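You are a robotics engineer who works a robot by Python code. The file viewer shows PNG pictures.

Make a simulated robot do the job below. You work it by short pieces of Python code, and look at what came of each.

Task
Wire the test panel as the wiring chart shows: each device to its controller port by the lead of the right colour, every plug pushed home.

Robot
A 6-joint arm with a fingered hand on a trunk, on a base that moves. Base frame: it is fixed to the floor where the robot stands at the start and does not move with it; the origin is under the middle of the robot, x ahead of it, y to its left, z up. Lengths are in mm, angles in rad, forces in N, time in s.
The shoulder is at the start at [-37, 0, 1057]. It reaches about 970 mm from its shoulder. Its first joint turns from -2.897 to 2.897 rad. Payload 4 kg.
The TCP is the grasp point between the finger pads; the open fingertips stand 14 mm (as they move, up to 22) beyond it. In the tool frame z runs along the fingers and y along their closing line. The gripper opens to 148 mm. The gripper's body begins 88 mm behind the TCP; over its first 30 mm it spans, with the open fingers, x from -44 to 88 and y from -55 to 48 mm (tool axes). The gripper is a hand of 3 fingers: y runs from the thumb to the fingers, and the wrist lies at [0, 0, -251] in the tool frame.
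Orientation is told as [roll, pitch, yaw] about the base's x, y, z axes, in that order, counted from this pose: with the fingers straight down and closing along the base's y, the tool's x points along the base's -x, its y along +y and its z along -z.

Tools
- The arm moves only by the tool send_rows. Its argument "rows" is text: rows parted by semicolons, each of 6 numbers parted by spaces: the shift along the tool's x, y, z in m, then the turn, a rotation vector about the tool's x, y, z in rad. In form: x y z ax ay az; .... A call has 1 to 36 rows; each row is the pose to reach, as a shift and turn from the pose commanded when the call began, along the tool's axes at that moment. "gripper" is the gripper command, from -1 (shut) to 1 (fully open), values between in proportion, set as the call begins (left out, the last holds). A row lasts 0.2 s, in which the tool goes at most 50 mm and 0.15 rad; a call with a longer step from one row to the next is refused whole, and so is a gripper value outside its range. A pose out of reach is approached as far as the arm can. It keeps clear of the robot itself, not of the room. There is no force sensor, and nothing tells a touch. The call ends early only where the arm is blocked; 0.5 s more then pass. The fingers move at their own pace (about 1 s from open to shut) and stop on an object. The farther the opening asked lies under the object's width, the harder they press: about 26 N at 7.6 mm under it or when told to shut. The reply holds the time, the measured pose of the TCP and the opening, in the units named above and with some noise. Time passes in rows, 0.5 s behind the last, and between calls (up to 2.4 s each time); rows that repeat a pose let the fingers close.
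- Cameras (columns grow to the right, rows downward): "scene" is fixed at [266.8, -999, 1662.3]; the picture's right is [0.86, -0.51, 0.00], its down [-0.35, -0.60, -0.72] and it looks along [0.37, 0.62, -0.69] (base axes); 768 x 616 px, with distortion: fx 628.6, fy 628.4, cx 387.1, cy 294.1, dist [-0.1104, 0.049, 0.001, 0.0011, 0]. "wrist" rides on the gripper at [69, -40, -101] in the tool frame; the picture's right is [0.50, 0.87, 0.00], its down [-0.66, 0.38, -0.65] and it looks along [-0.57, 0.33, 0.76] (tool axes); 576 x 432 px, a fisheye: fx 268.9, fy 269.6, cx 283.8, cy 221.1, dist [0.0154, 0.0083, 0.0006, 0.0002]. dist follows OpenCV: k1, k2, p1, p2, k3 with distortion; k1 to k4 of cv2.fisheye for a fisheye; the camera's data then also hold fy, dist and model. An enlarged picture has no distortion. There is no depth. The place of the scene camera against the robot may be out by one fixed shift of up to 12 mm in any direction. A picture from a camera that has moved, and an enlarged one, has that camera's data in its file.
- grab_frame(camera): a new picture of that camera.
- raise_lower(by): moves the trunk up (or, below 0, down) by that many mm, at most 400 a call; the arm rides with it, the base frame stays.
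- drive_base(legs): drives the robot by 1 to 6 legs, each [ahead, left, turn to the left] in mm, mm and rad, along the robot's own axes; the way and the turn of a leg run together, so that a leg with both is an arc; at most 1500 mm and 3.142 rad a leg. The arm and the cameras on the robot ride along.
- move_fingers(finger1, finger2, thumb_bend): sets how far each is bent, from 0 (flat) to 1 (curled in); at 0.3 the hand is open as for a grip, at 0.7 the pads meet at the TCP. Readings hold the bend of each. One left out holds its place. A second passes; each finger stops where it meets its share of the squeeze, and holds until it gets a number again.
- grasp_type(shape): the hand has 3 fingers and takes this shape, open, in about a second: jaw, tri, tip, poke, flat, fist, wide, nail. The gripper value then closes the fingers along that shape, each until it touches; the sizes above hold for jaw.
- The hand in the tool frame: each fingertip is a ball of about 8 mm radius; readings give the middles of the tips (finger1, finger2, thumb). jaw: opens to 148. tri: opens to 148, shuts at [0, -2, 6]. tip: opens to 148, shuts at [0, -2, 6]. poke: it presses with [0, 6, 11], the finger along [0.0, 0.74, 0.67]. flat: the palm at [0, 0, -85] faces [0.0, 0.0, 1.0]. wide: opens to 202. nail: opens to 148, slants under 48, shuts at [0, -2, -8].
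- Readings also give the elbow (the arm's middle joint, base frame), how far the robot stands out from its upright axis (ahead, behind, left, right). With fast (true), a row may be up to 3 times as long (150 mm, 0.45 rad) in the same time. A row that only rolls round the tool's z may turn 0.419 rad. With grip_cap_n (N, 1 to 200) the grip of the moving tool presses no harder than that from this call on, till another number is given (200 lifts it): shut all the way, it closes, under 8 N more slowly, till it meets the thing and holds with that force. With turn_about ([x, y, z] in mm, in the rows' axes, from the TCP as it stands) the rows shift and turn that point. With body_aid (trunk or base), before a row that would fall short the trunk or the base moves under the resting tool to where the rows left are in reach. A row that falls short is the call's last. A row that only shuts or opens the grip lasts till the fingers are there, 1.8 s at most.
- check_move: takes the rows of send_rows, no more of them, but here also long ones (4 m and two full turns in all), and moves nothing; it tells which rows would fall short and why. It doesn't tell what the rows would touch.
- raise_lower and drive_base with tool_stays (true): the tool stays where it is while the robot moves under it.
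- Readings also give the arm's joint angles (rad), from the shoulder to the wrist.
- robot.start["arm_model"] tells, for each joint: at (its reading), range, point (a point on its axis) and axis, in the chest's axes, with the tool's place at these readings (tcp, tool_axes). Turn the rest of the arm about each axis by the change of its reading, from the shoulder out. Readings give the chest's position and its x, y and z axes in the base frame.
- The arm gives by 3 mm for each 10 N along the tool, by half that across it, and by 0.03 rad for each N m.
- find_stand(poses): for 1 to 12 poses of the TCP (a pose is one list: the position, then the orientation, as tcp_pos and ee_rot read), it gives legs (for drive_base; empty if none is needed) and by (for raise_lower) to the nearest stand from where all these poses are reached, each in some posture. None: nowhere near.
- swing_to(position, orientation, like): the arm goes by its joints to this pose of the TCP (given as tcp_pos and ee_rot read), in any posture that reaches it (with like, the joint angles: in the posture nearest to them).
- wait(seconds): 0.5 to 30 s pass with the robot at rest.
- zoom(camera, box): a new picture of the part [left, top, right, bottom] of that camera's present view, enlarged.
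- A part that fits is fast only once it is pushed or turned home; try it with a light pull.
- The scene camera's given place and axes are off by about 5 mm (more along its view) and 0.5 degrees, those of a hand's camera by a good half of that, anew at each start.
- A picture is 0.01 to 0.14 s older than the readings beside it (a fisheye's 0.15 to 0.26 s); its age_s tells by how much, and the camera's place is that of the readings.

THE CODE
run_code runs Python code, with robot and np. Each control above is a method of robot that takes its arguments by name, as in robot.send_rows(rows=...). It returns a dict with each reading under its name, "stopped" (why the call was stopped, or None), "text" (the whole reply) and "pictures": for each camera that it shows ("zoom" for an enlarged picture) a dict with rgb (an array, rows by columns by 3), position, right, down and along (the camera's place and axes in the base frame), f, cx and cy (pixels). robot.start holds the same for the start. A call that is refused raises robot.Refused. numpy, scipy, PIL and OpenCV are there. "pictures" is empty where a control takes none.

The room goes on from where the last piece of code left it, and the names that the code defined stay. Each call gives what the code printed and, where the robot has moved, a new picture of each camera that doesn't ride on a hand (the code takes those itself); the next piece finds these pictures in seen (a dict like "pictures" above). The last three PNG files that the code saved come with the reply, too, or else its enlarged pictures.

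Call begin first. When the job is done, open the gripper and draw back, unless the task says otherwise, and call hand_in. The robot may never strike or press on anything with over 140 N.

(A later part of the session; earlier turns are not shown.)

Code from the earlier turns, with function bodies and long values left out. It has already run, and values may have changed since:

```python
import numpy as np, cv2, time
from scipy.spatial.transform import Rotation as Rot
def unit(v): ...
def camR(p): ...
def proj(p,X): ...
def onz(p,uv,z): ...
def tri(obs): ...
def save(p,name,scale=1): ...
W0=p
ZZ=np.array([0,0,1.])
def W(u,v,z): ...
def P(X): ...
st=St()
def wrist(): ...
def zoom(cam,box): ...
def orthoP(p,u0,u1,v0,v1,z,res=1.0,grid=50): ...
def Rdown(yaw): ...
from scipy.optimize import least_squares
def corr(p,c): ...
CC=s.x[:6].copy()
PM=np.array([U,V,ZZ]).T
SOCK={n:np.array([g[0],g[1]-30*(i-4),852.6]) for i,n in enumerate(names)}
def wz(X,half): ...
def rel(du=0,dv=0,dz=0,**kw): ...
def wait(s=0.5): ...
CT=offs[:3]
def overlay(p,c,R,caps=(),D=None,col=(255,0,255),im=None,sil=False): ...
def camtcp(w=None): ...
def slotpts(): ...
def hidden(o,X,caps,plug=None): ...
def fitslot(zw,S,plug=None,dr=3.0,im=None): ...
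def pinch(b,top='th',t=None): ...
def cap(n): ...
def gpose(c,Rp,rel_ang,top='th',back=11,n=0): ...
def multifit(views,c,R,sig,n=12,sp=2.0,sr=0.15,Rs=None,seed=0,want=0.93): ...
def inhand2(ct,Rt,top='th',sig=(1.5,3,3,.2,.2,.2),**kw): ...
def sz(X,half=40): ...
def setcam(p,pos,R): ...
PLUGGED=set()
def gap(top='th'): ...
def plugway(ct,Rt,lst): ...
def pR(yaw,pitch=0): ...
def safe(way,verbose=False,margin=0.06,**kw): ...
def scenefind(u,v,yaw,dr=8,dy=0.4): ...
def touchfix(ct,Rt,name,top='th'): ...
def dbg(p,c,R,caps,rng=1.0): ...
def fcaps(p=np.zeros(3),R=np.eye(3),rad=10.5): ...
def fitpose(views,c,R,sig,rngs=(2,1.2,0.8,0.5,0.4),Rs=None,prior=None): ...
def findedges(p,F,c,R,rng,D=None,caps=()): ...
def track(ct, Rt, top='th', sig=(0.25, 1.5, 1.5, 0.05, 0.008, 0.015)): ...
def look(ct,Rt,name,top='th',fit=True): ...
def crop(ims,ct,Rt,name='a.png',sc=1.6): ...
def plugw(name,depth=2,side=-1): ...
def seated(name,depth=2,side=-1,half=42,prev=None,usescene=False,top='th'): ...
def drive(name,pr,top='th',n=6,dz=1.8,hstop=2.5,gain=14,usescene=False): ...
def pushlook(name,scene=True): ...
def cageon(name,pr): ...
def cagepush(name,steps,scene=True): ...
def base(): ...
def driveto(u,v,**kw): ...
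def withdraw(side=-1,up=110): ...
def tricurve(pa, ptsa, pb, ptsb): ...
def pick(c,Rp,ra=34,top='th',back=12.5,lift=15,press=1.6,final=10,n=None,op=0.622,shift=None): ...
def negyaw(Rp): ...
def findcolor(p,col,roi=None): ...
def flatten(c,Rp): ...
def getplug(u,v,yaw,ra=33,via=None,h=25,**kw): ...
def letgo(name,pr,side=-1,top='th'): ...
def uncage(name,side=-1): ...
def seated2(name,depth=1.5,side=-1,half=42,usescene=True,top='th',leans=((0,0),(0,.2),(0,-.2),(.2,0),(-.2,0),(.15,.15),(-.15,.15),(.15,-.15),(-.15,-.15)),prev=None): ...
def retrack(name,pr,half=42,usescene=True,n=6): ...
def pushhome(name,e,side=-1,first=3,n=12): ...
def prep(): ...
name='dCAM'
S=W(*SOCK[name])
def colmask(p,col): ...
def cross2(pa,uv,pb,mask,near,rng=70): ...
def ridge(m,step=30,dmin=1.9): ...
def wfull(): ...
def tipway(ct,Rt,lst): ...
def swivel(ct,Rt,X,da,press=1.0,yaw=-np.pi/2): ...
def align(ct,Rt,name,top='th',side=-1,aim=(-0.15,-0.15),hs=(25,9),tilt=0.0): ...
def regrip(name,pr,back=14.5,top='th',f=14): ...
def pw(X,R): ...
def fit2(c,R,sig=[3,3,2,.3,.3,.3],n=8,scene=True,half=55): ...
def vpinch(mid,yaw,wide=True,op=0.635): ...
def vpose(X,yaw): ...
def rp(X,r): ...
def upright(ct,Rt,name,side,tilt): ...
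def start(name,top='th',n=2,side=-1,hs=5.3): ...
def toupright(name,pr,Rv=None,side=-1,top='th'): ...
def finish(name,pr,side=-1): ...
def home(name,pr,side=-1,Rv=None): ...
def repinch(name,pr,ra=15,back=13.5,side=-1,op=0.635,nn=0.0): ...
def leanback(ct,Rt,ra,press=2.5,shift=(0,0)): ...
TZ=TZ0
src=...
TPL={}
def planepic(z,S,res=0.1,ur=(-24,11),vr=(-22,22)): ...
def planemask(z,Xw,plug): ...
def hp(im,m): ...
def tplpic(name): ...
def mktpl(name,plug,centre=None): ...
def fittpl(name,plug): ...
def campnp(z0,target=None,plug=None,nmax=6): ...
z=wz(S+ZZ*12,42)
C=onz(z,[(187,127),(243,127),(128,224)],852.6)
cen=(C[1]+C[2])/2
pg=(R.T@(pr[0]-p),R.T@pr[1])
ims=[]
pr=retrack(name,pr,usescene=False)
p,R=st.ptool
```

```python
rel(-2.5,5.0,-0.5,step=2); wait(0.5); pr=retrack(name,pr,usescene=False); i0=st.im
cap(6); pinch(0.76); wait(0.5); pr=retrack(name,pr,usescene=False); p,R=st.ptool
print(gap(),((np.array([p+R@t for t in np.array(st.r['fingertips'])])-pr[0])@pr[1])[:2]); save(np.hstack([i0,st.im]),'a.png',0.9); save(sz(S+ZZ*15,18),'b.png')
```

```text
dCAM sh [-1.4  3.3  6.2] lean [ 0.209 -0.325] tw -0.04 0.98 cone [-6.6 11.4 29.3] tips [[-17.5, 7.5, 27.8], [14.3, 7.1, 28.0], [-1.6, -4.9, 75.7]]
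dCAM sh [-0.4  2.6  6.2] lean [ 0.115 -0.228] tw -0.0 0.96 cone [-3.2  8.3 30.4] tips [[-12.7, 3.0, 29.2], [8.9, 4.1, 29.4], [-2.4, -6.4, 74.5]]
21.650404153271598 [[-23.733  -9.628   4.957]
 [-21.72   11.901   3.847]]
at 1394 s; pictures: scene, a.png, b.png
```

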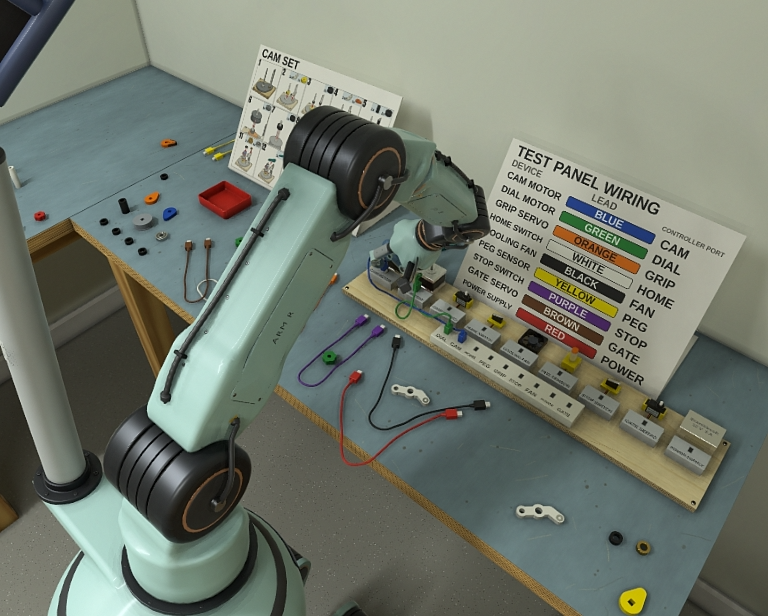

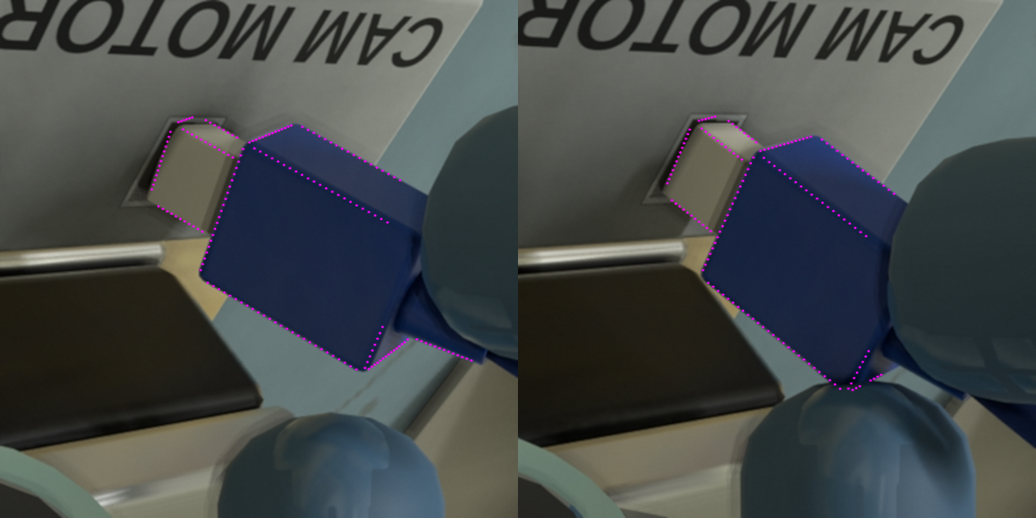

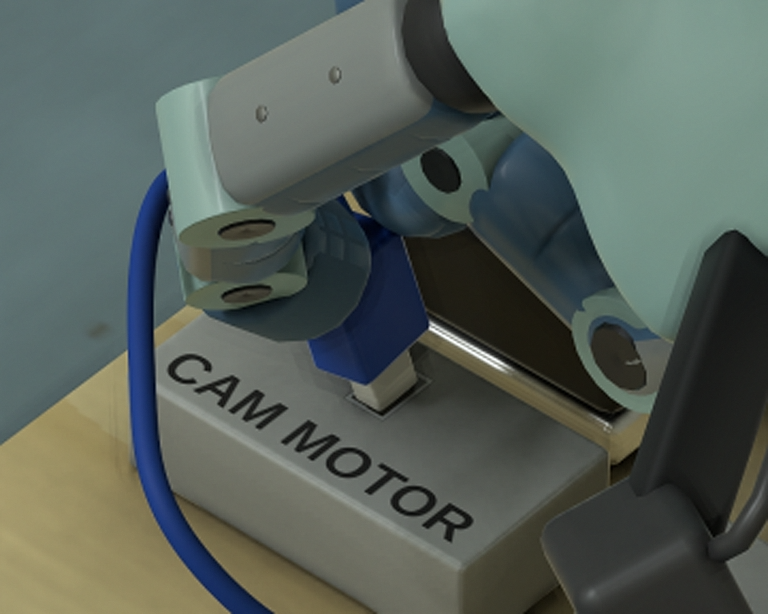

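```python
src='''
def edgelook(name,pr):
    pr=retrack(name,pr,usescene=False); p,R=st.ptool; c,Rp=pr
    st.Tp=((np.array([p+R@t for t in np.array(st.r['fingertips'])])-c)@Rp)[:2]; print('   tips/plug',st.Tp.round(1).tolist(),'give',st.give.round(1)); return pr
'''
open('lib23.py','a').write(src); exec(src)
ims=[]
for i in range(4):
    l=st.lean; rel(np.clip(l[0]*26,-1.5,1.5),np.clip(l[1]*26,-2.5,2.5),0.1,step=1.5); wait(0.5); pr=edgelook(name,pr); ims.append(st.im)
    if np.abs(st.lean).max()<0.04: break
save(np.hstack(ims[-2:]),'a.png',0.9)
```

```text
dCAM sh [-0.1  1.7  6. ] lean [ 0.067 -0.162] tw -0.0 1.0 cone [-1.8  5.8 30.6] tips [[-11.8, 1.6, 29.1], [8.6, 1.4, 28.9], [-1.6, -8.8, 74.7]]
   tips/plug [[-23.5, -10.1, 3.8], [-21.9, 10.2, 4.0]] give [-1.   1.4  1.1]
dCAM sh [0.2 0.7 6.4] lean [ 0.006 -0.075] tw 0.01 0.96 cone [ 0.   2.6 31.4] tips [[-10.0, 0.0, 28.9], [10.4, -0.2, 28.7], [0.1, -11.3, 75.7]]
   tips/plug [[-22.4, -10.1, 2.3], [-22.1, 10.3, 2.7]] give [-0.7  2.2  0.9]
dCAM sh [-0.2 -0.3  6.8] lean [ 0.003 -0.008] tw 0.0 0.96 cone [-0.2 -0.1 31.8] tips [[-10.2, -2.4, 29.4], [10.2, -2.6, 29.2], [0.0, -13.7, 76.2]]
   tips/plug [[-22.6, -10.0, 2.3], [-22.4, 10.4, 2.5]] give [-1.1  1.8  1.3]
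at 1397 s; pictures: scene, a.png
```

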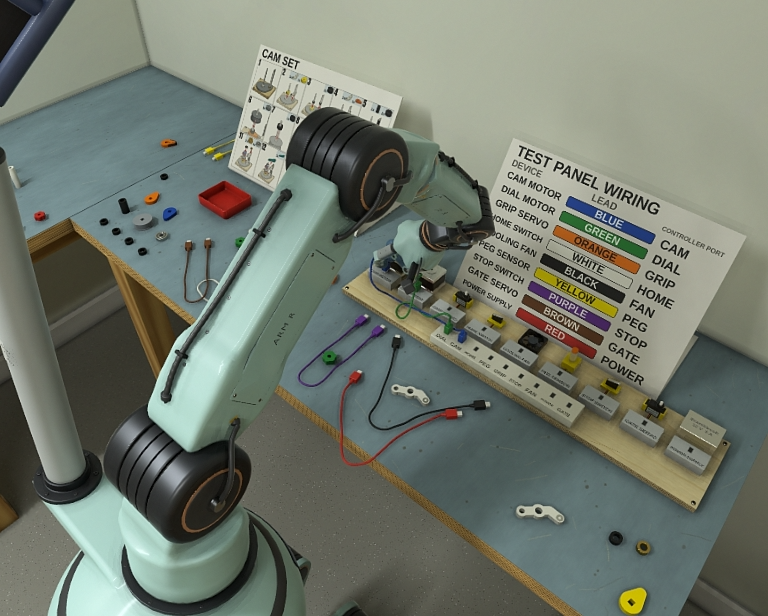

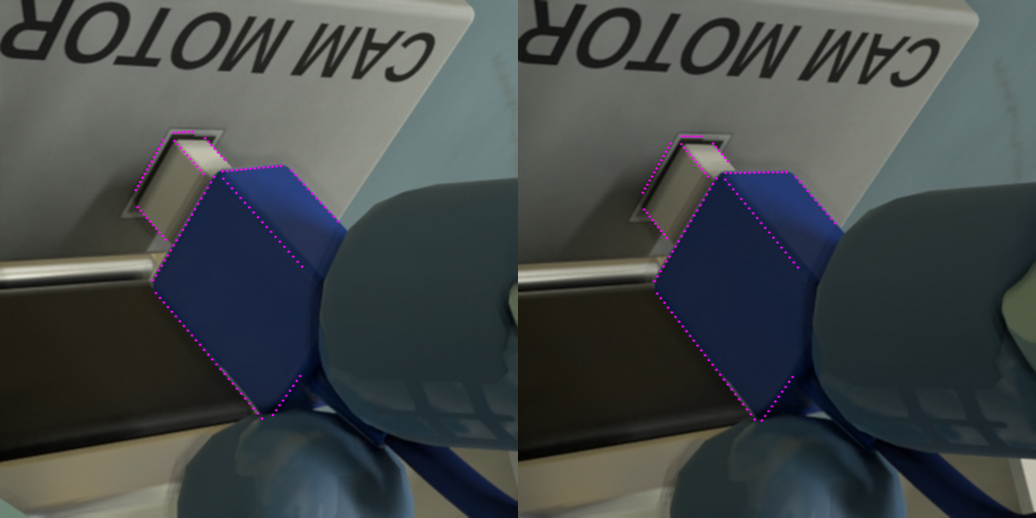

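```python
src='''
def edgepush(name,pr,n=6,dz=1.5,f=12,gmax=9):
    cap(f); pinch(0.76); wait(0.5); pr=edgelook(name,pr); ims=[st.im]; hs=[]
    for i in range(n):
        l=st.lean; rel(np.clip(l[0]*18,-1.5,1.5),np.clip(l[1]*18,-1.5,1.5),-dz if np.abs(l).max()<0.08 else 0,step=2); wait(0.5); pr=edgelook(name,pr); ims.append(st.im); hs.append(st.h)
        if st.Tp[:,0].mean()>-17 or np.abs(st.lean).max()>0.25 or st.info['good']<0.7: print('check'); break
        if st.give[2]>gmax or (st.h<0.7 and len(hs)>1 and hs[-2]<0.9): break
    save(np.hstack([ims[0],ims[len(ims)//2],ims[-1]]),'a.png',0.7); return pr
'''
open('lib23.py','a').write(src); exec(src)
pr=edgepush(name,pr,n=4)
```

```text
dCAM sh [-0.3 -1.   7. ] lean [-0.     0.003] tw 0.02 0.99 cone [-0.3 -1.  32. ] tips [[-10.5, -2.6, 29.6], [8.9, -2.8, 29.1], [-0.1, -16.9, 80.3]]
   tips/plug [[-22.6, -10.2, 1.3], [-22.2, 9.2, 2.0]] give [-1.2  1.3  2.6]
dCAM sh [-0.5 -1.2  6.8] lean [-0.001 -0.004] tw 0.01 0.99 cone [-0.5 -1.1 31.8] tips [[-9.4, -3.3, 28.9], [8.7, -3.3, 28.7], [-0.4, -17.5, 79.8]]
   tips/plug [[-22.1, -9.0, 2.0], [-21.9, 9.1, 2.3]] give [-1.4  0.8  3.6]
dCAM sh [-0.4 -1.4  5.9] lean [-0.005 -0.007] tw 0.01 0.99 cone [-0.3 -1.2 30.9] tips [[-9.2, -2.5, 28.5], [9.7, -3.4, 27.8], [-0.4, -17.9, 78.4]]
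   tips/plug [[-22.5, -8.9, 1.2], [-22.0, 10.0, 2.3]] give [-1.2  0.6  3.8]
dCAM sh [-0.5 -1.4  5.6] lean [-0.002 -0.011] tw 0.01 1.0 cone [-0.5 -1.1 30.6] tips [[-10.1, -2.9, 26.9], [9.1, -4.0, 27.8], [-0.3, -16.4, 76.8]]
   tips/plug [[-21.2, -9.6, 1.7], [-22.1, 9.6, 3.0]] give [-1.   0.4  4.6]
dCAM sh [-0.6 -1.5  5. ] lean [-0.011 -0.02 ] tw 0.01 1.0 cone [-0.3 -1.  30. ] tips [[-9.4, -3.0, 28.1], [9.2, -3.3, 26.7], [-0.1, -18.5, 76.6]]
   tips/plug [[-22.9, -9.1, 1.9], [-21.7, 9.6, 2.4]] give [-0.9 -0.1  5. ]
at 1404 s; pictures: scene, a.png
```

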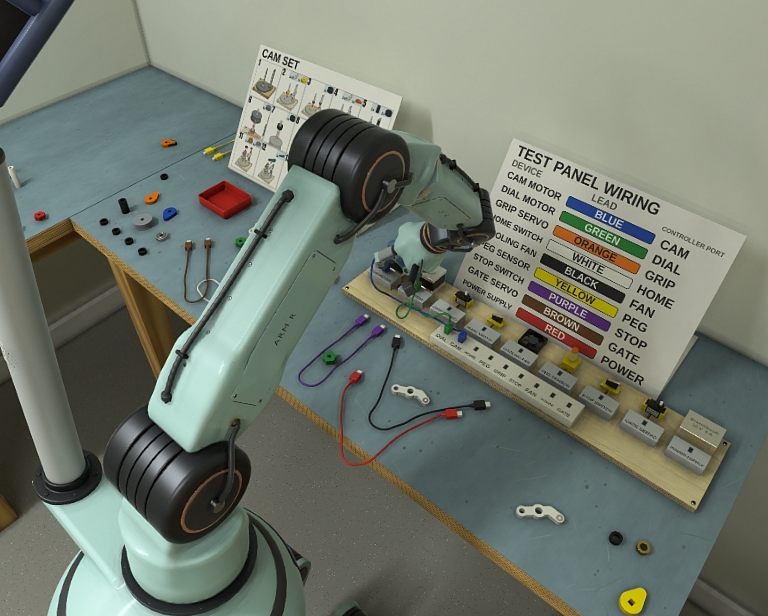

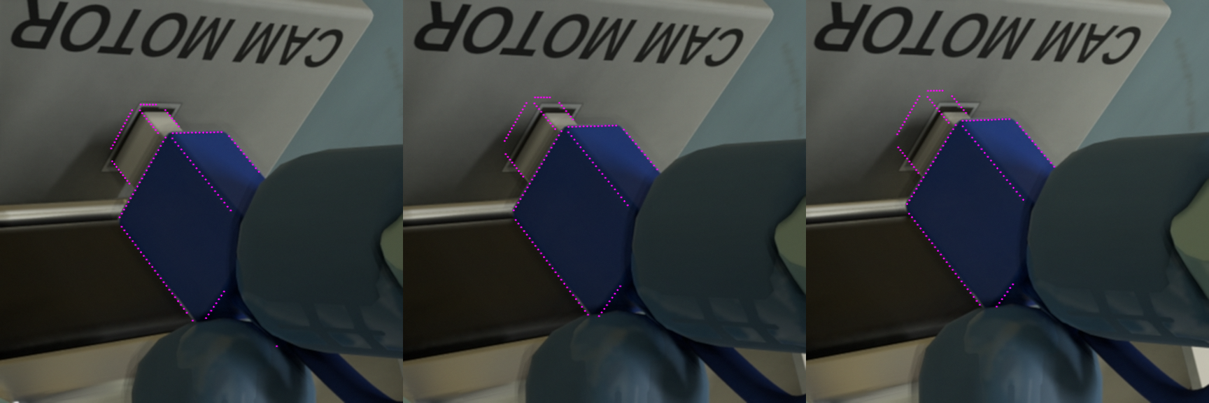

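```python
src='''
def edgelook(name,pr):
    c,Rp=retrack(name,pr,usescene=False); p,R=st.ptool; S=W(*SOCK[name])
    # slide the fit along the line of sight till the tongue passes through the slot's middle
    d=unit(c-(p+R@CT)); k=(c[2]-S[2])/max(0.5,-Rp[2,0]); off=(c+k*Rp[:,0]-S)[:2]; t=-(off@d[:2])/(d[:2]@d[:2])
    st.Tp=((np.array([p+R@x for x in np.array(st.r['fingertips'])])-c)@Rp)[:2]
    c=c+d*np.clip(t,-3,3); st.h=(c-S)[2]
    print('   h',round(st.h,1),'tips/plug',st.Tp.round(1).tolist(),'give',st.give.round(1)); return c,Rp
'''
open('lib23.py','a').write(src); exec(src)
pr=edgepush(name,pr,n=7,dz=1.6,f=14,gmax=10)
```

```text
dCAM sh [-0.  -0.2  4.3] lean [-0.013 -0.094] tw 0.02 0.97 cone [ 0.3  2.1 29.2] tips [[-8.1, -0.9, 25.6], [9.9, -0.3, 25.6], [1.4, -15.0, 74.9]]
   h 4.0 tips/plug [[-21.0, -8.5, 2.5], [-21.3, 9.6, 2.2]] give [-0.   1.   4.6]
dCAM sh [-0.2 -0.5  3.3] lean [ 0.017 -0.011] tw -0.0 0.97 cone [-0.6 -0.2 28.3] tips [[-9.2, -3.1, 25.5], [8.8, -2.4, 25.5], [0.2, -17.1, 74.8]]
   h 3.0 tips/plug [[-22.3, -8.6, 2.9], [-22.0, 9.4, 2.2]] give [-0.8  0.4  4.5]
dCAM sh [-0.  -0.5  1.6] lean [-0.006 -0.028] tw 0.03 1.0 cone [ 0.1  0.2 26.6] tips [[-8.7, -2.7, 23.8], [9.3, -2.0, 23.7], [0.9, -16.7, 73.0]]
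   h 1.3 tips/plug [[-22.1, -8.9, 2.5], [-22.2, 9.2, 2.4]] give [-0.6  1.   4.4]
dCAM sh [ 0.  -0.4  0.3] lean [0.008 0.003] tw 0.03 0.98 cone [-0.2 -0.4 25.3] tips [[-8.6, -3.0, 22.4], [9.4, -2.3, 22.4], [0.8, -17.0, 71.7]]
   h 0.1 tips/plug [[-22.2, -8.5, 2.3], [-22.1, 9.5, 2.1]] give [-0.4  1.2  4.6]
dCAM sh [ 0.  -0.7 -0.5] lean [0.076 0.096] tw 0.11 1.0 cone [-1.9 -3.1 24.3] tips [[-10.0, -3.9, 22.7], [9.1, -3.4, 22.7], [0.5, -18.1, 71.9]]
   h -0.9 tips/plug [[-24.0, -8.3, 0.0], [-22.6, 10.7, 1.7]] give [-0.9  0.1  6.5]
at 1410 s; pictures: scene, a.png
```

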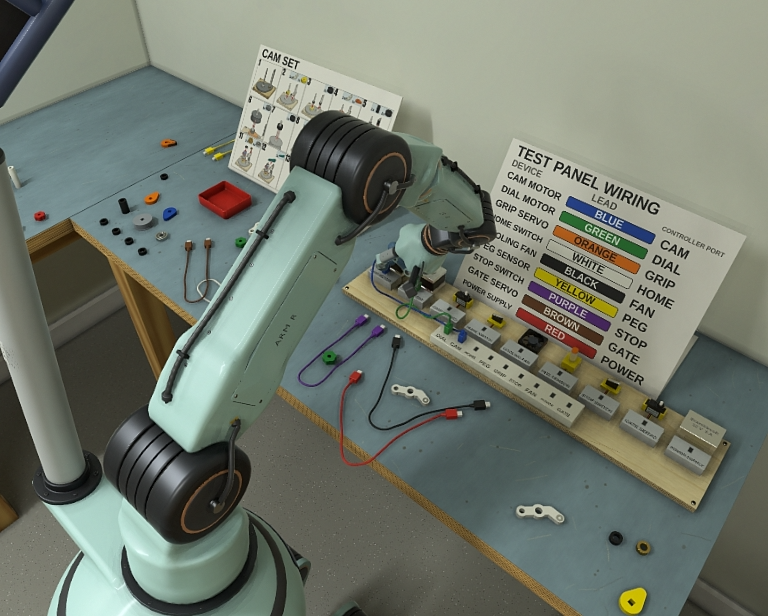

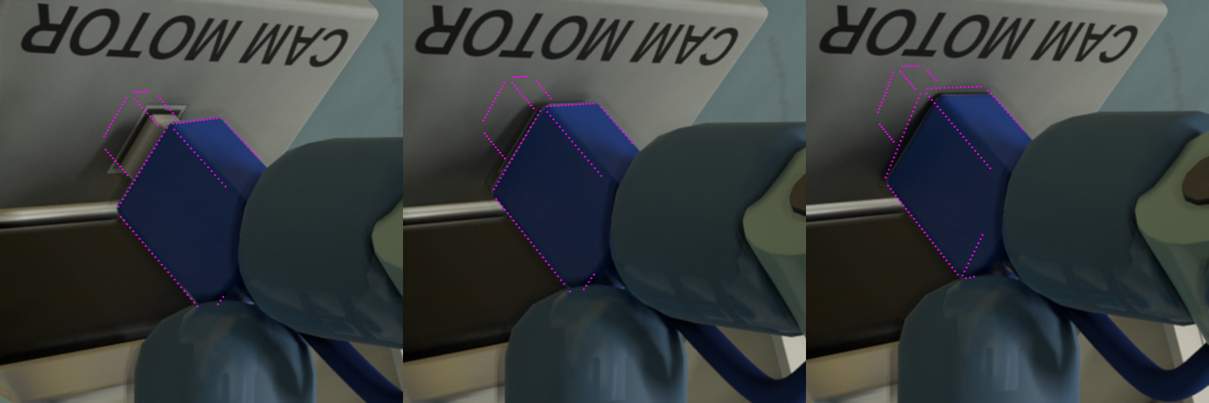

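```python
src='''
def unedge(name,side=-1):
    rel(0,0,-1.5,step=2); wait(0.5); g=P(camtcp()[0]-st.cmd[0])[2]; print('last give',round(g,1))
    rel(0,0,max(0,g-1.5),step=3); cap(20); pinch(0.64); rel(0,side*4,6,step=4); pinch(0.6); wait(0.5)
    pr=seated(name,8,side,usescene=st.usescene); save(st.im,'b.png',0.7); return pr
'''
open('lib23.py','a').write(src); exec(src)
pr=unedge(name)
```

```text
last give 6.7
dCAM sh [ 0.3 -0.   0. ] lean [0.003 0.002] tw -0.01 0.96 give [-0.5  0.4  1.3] pinch [-30.9   1.4   2.2] gap 45.3 pnp 1
at 1416 s; pictures: scene, b.png
```

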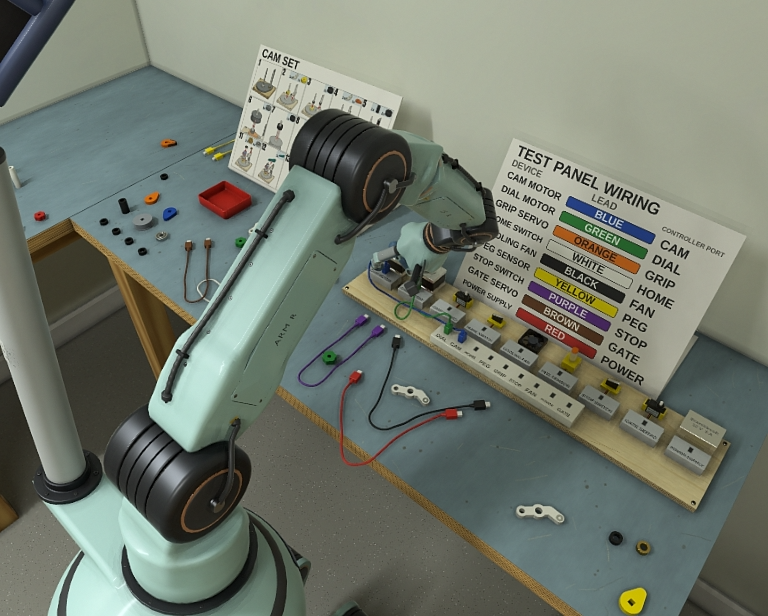

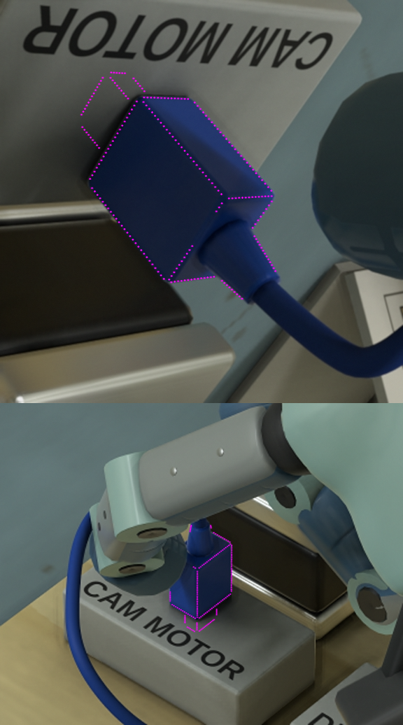

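```python
st.tpl=None; withdraw()
safe([(W(480,-420,1010),Rdown(0))],free=True)
driveto(40,-420)
safe([(W(430,-300,1000),Rdown(0)),(W(440,-200,930),Rdown(0))],free=True,verbose=True); wait(0.5)
w=wfull(); save(w,'b.png',1.4); save(orthoP(w,300,600,-420,0,TZ+2,0.4),'a.png')
save(sz(W(390,-220,825),55),'c.png')
```

```text
base [  40.4  -421.53   -0.  ] tcp [ 426. -207. 1010.] [448.0, 307.0, 356.0, 260.0]
[[-0.42  0.12  0.    1.84 -0.08  1.02 -1.11  0.  ]
 [-0.31  0.09  0.    1.89 -0.06  0.99 -1.24  0.  ]
 [-0.38  0.16  0.    1.88 -0.08  0.95 -1.16  0.  ]
 [-0.44  0.23  0.    1.85 -0.1   0.91 -1.08  0.  ]
 [-0.5   0.3   0.    1.81 -0.11  0.87 -1.01  0.  ]] [-0.5   0.3   0.    1.81 -0.11  0.87 -1.01  0.  ]
at 1427 s; pictures: scene, b.png, a.png, c.png
```

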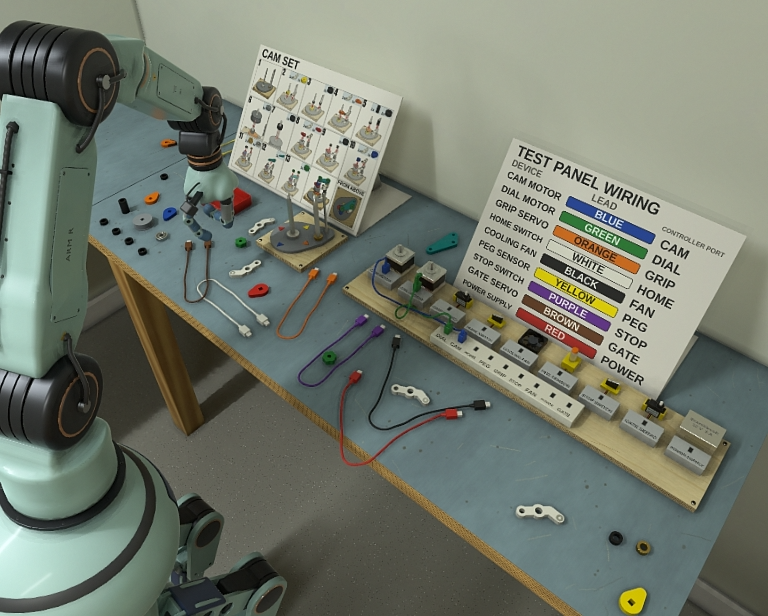

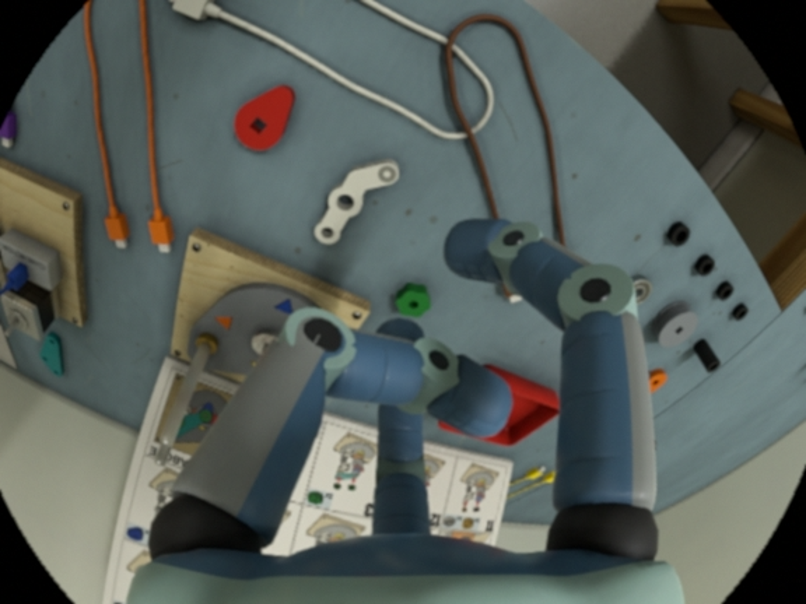

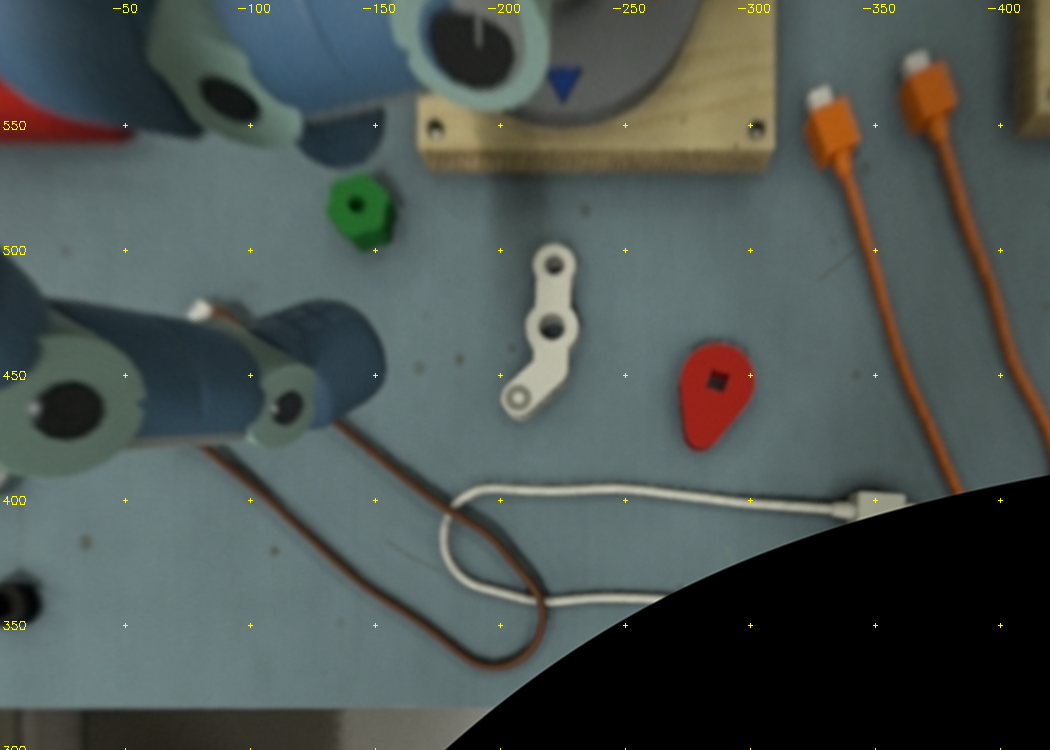

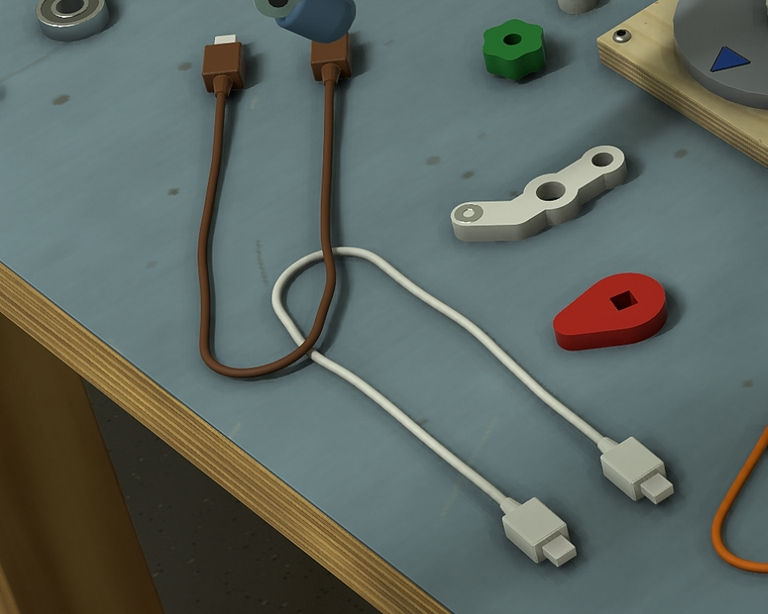

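```python
cB,RB=scenefind(397,-360,-1.6); i0=st.im
c,Rp=scenefind(357,-357,-1.6); save(np.hstack([i0,st.im]),'a.png',0.6)
p,R=gpose(c,Rp,35,'th',15,3); print([P(p+R@np.array(x)).round(0).tolist() for x in [(-44,48,-88),(44,48,-88),(-47,27,-33),(47,27,-33),(-29,17,-7)]])
```

```text
scene plug [ 393.6 -356.   826.3] [-1.627  0.033 -0.006] {'n': 154, 'good': 1.0}
scene plug [ 353.7 -353.1  826.3] [-1.63   0.032 -0.006] {'n': 156, 'good': 1.0}
[[404.0, -242.0, 854.0], [317.0, -237.0, 855.0], [404.0, -299.0, 838.0], [310.0, -293.0, 839.0], [384.0, -325.0, 831.0]]
at 1427 s; pictures: a.png
```

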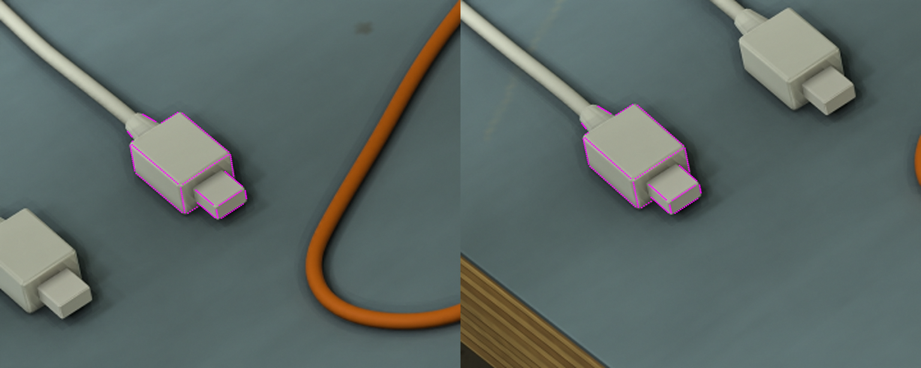

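```python
cap(20); pinch(0.56)
ct,Rt=getplug(*P(c)[:2],negyaw(Rp),ra=33,via=[(W(380,-300,960),Rdown(0))],back=14,op=0.63,shift=W(-1.5,0,0),lift=10)
```

```text
plug [ 353.7 -351.4  825.8] [-1.646  0.     0.006] {'n': 152, 'good': 1.0} low 1.9 e [-0.4 -0.1  0.5]
ez [1.  0.1 0.4] at table 0.3 6 27.5; 26.3
sh [-1.42  1.33 18.11] ang 33.0 ax_x 0.031 n_x -0.051 {'n': 117, 'good': 0.92} tips in plug frame [[-14.0, -12.2, 2.3], [-12.5, 14.1, 2.0]]
at 1443 s; pictures: scene, b.png
```

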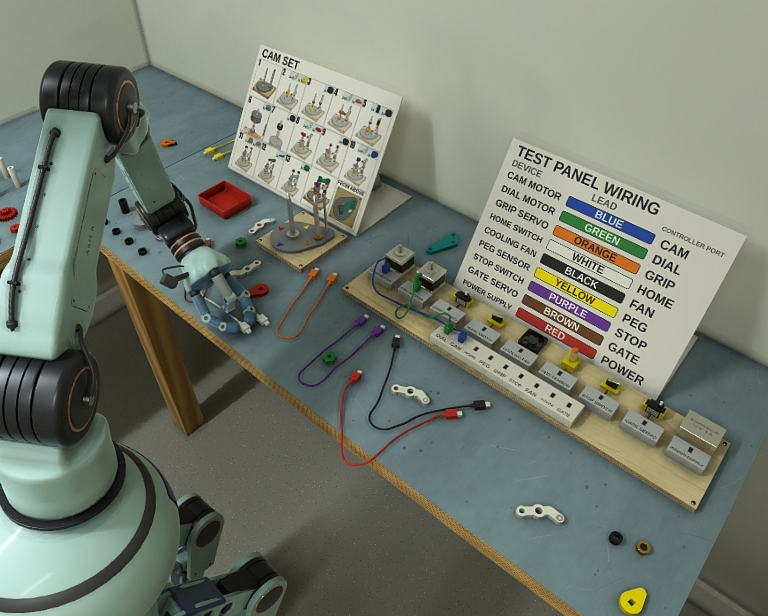

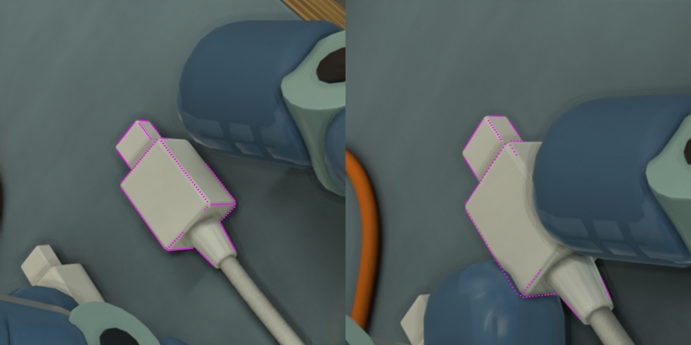

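```python
F=pR(-np.pi/2,0)
safe(plugway(ct,Rt,[(W(355,-380,858),F),(W(360,-470,865),F)]),step=14); wait(0.5); i0=sz(W(390,-290,825),75)['rgb']
safe(plugway(ct,Rt,[(W(370,-460,980),pR(-np.pi/2,0.1)),(W(380,-400,1120),pR(-np.pi/2,0.1))]),step=18,verbose=True); wait(0.5); i1=sz(W(390,-330,900),130)['rgb']
save(np.hstack([i0,i1]),'a.png',0.8)
```

```text
[[-0.47  0.3   0.    2.23 -1.    1.23 -0.34  0.  ]
 [-0.48  0.15  0.    2.19 -0.92  1.3  -0.52  0.  ]
 [-0.53  0.09  0.    2.1  -0.87  1.42 -0.6   0.  ]
 [-0.58  0.05  0.    2.   -0.84  1.55 -0.68  0.  ]
 [-0.63  0.03  0.    1.88 -0.82  1.68 -0.75  0.  ]] [-0.63  0.03  0.    1.88 -0.82  1.68 -0.75  0.  ]
at 1451 s; pictures: scene, a.png
```

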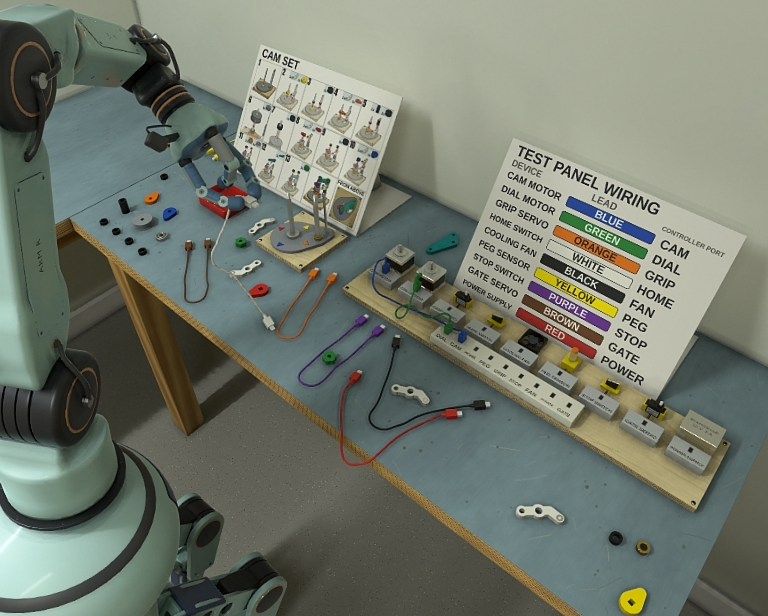

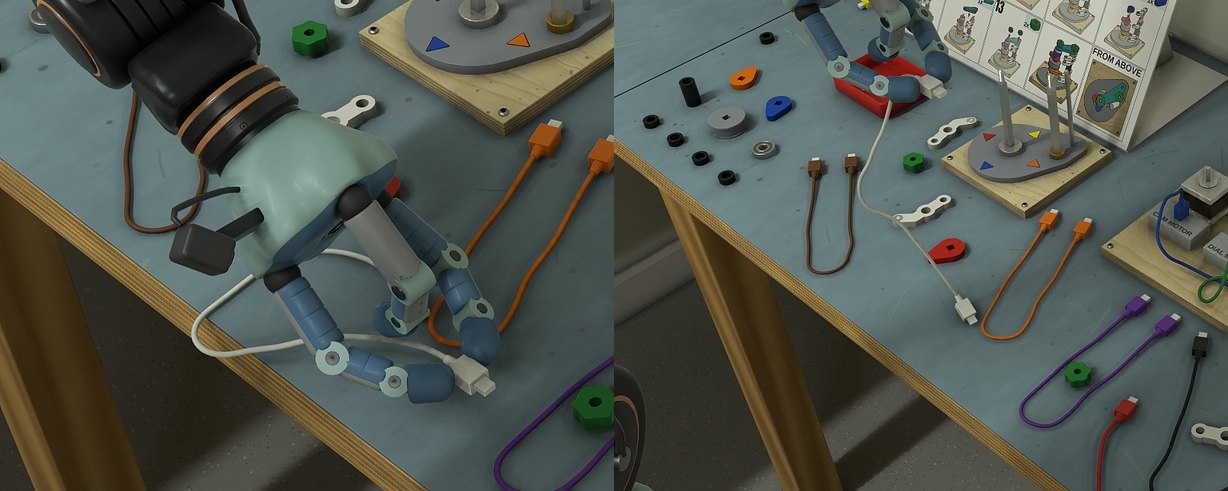

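```python
safe(plugway(ct,Rt,[(W(392,-395,1200),pR(-np.pi/2,0.15))]),step=15,verbose=True); wait(1.5)
zs=sz(W(392,-365,900),60); save(zs,'a.png'); ct,Rt=inhand2(ct,Rt)
```

```text
[[-0.63  0.    0.    1.78 -0.81  1.75 -0.84  0.  ]
 [-0.63 -0.01  0.    1.66 -0.82  1.82 -0.93  0.  ]] [-0.63 -0.01  0.    1.66 -0.82  1.82 -0.93  0.  ]
sh [-1.67 -0.53 17.59] ang 41.3 ax_x 0.036 n_x -0.045 {'n': 124, 'good': 0.89} tips in plug frame [[-14.2, -12.5, 2.6], [-13.1, 13.8, 1.9]]
at 1454 s; pictures: scene, a.png
```

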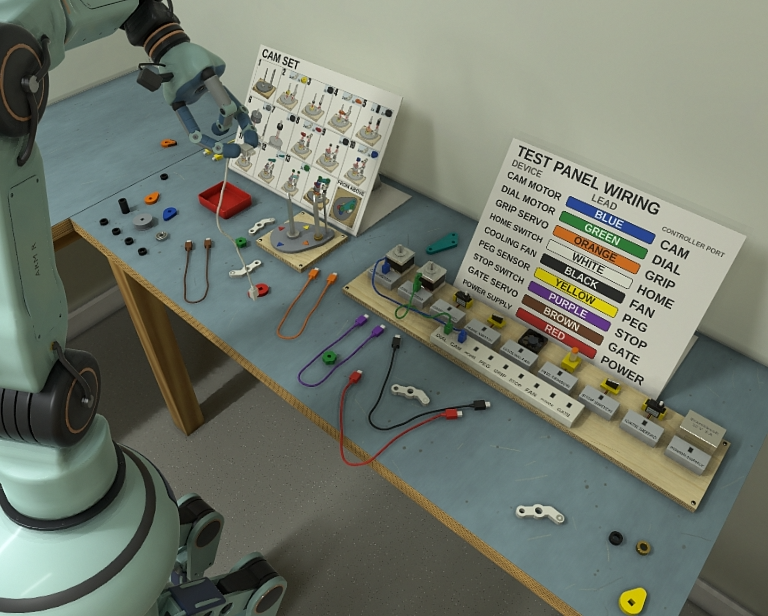

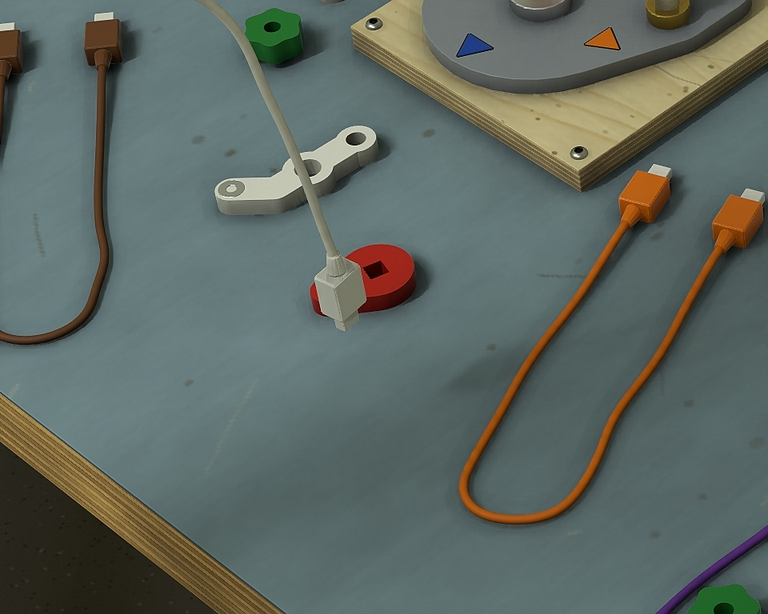

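```python
driveto(50,-770)
safe(plugway(ct,Rt,[(W(440,-905,1200),pR(-np.pi/2,0.05))]),step=14,verbose=True); wait(2.0)
zs=sz(W(440,-875,890),45); save(zs,'a.png'); w=wfull(); save(w,'b.png',1.3)
```

```text
base [  48.67 -768.28   -0.  ] tcp [ 401. -729. 1214.] [405.0, 307.0, 356.0, 260.0]
[[-0.48 -0.06  0.    1.71 -0.83  1.71 -1.04  0.  ]
 [-0.33 -0.09  0.    1.73 -0.84  1.59 -1.16  0.  ]
 [-0.16 -0.1   0.    1.72 -0.83  1.47 -1.28  0.  ]] [-0.16 -0.1   0.    1.72 -0.83  1.47 -1.28  0.  ]
at 1466 s; pictures: scene, a.png, b.png
```

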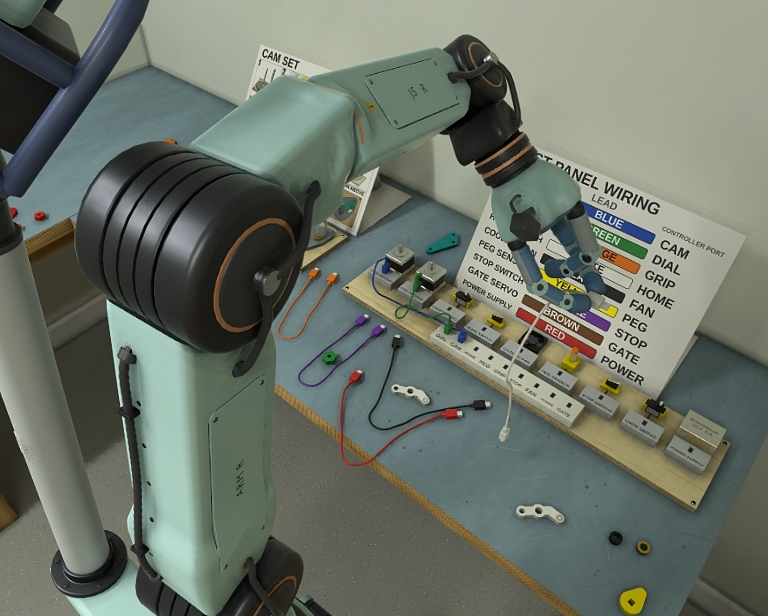

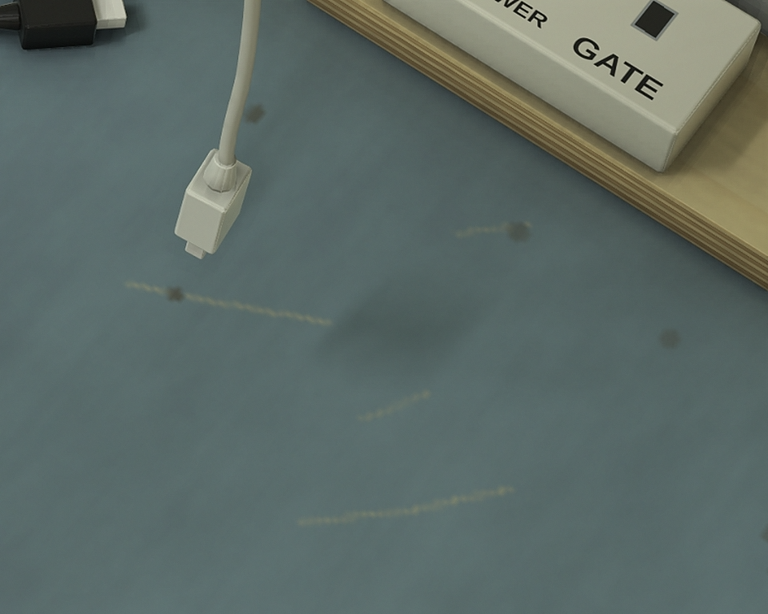

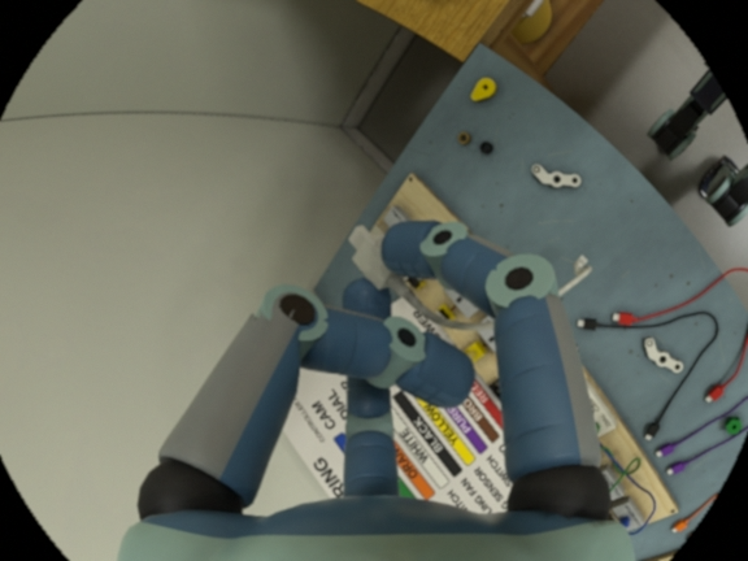

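```python
X,res=tri([(zs,(196,252)),(w,(580/1.3,259/1.3))]); print(P(X),res)
src='''
def hangfit(X):
    z=sz(X+ZZ*15,16); best=None
    for y in np.arange(0,np.pi,0.4):
        Rb=pR(y,np.pi/2); c2,R2,info=multifit([(z,[])],X+8*ZZ,Rb,[3,3,3,.25,.25,.3],n=3,sp=1.5,sr=0.12)
        if best is None or info['good']>best[0]: best=(info['good'],c2,R2)
    g,c2,R2=best; n=P(R2[:,2]); n=n*np.sign(n[1]); print('hang',P(c2).round(0),'axis',P(R2[:,0]).round(2),'normal yaw',round(np.arctan2(n[1],n[0]),2),g); st.im=overlay(z,c2,R2); return c2,R2
'''
open('lib23.py','a').write(src); exec(src)
cb,Rb=hangfit(X); save(st.im,'a.png',0.7)
```

```text
[ 443.053 -832.978  861.804] [1.91 1.91]
hang [ 442. -834.  875.] axis [-0.02  0.01 -1.  ] normal yaw 1.68 1.0
at 1466 s; pictures: a.png
```

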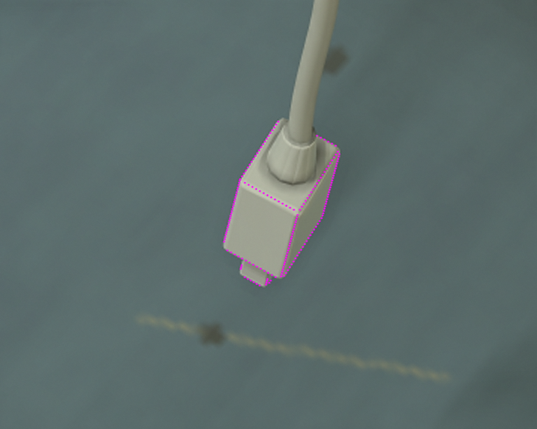

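```python
F=pR(-np.pi/2,0.05)
safe(plugway(ct,Rt,[(W(448,-962,1195),F)]),step=10); wait(1.5)
safe(plugway(ct,Rt,[(W(448,-962,1156),F),(W(448,-930,1148),F),(W(450,-885,1115),F),(W(460,-850,1070),F)]),step=10); wait(0.5); i0=sz(W(460,-840,850),60)['rgb']
name='HOME'; S=W(*SOCK[name])
safe(plugway(ct,Rt,[(W(510,-780,1020),pR(-1.3,0.5)),(W(555,-720,970),pR(-1.1,1.1)),(S+ZZ*65,pR(-1.2,1.4))]),step=14,astep=0.07,verbose=True); wait(0.5); i1=sz(W(520,-770,850),80)['rgb']
save(np.hstack([i0,i1]),'a.png',0.8); ct,Rt=inhand2(ct,Rt); save(wrist(),'b.png',1.2)
```

```text
[[-0.25  0.08  0.    1.86 -0.75  1.22 -1.08  0.  ]
 [-0.22  0.08  0.    1.83 -0.61  1.11 -1.25  0.  ]
 [-0.17  0.1   0.    1.8  -0.44  1.01 -1.44  0.  ]
 [-0.11  0.15  0.    1.73 -0.25  1.01 -1.65  0.  ]
 [-0.06  0.21  0.    1.66 -0.05  1.03 -1.85  0.  ]
 [-0.01  0.29  0.    1.58  0.12  1.09 -2.03  0.  ]
 [ 0.04  0.38  0.    1.49  0.27  1.18 -2.17  0.  ]
 [ 0.08  0.48  0.    1.44  0.42  1.22 -2.23  0.  ]
 [ 0.11  0.58  0.    1.38  0.56  1.27 -2.27  0.  ]] [ 0.11  0.58  0.    1.38  0.56  1.27 -2.27  0.  ]
sh [-1.18 -2.38 16.21] ang 48.5 ax_x 0.048 n_x -0.064 {'n': 127, 'good': 0.91} tips in plug frame [[-14.0, -12.2, 2.0], [-15.1, 13.8, 2.2]]
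at 1480 s; pictures: scene, a.png, b.png
```

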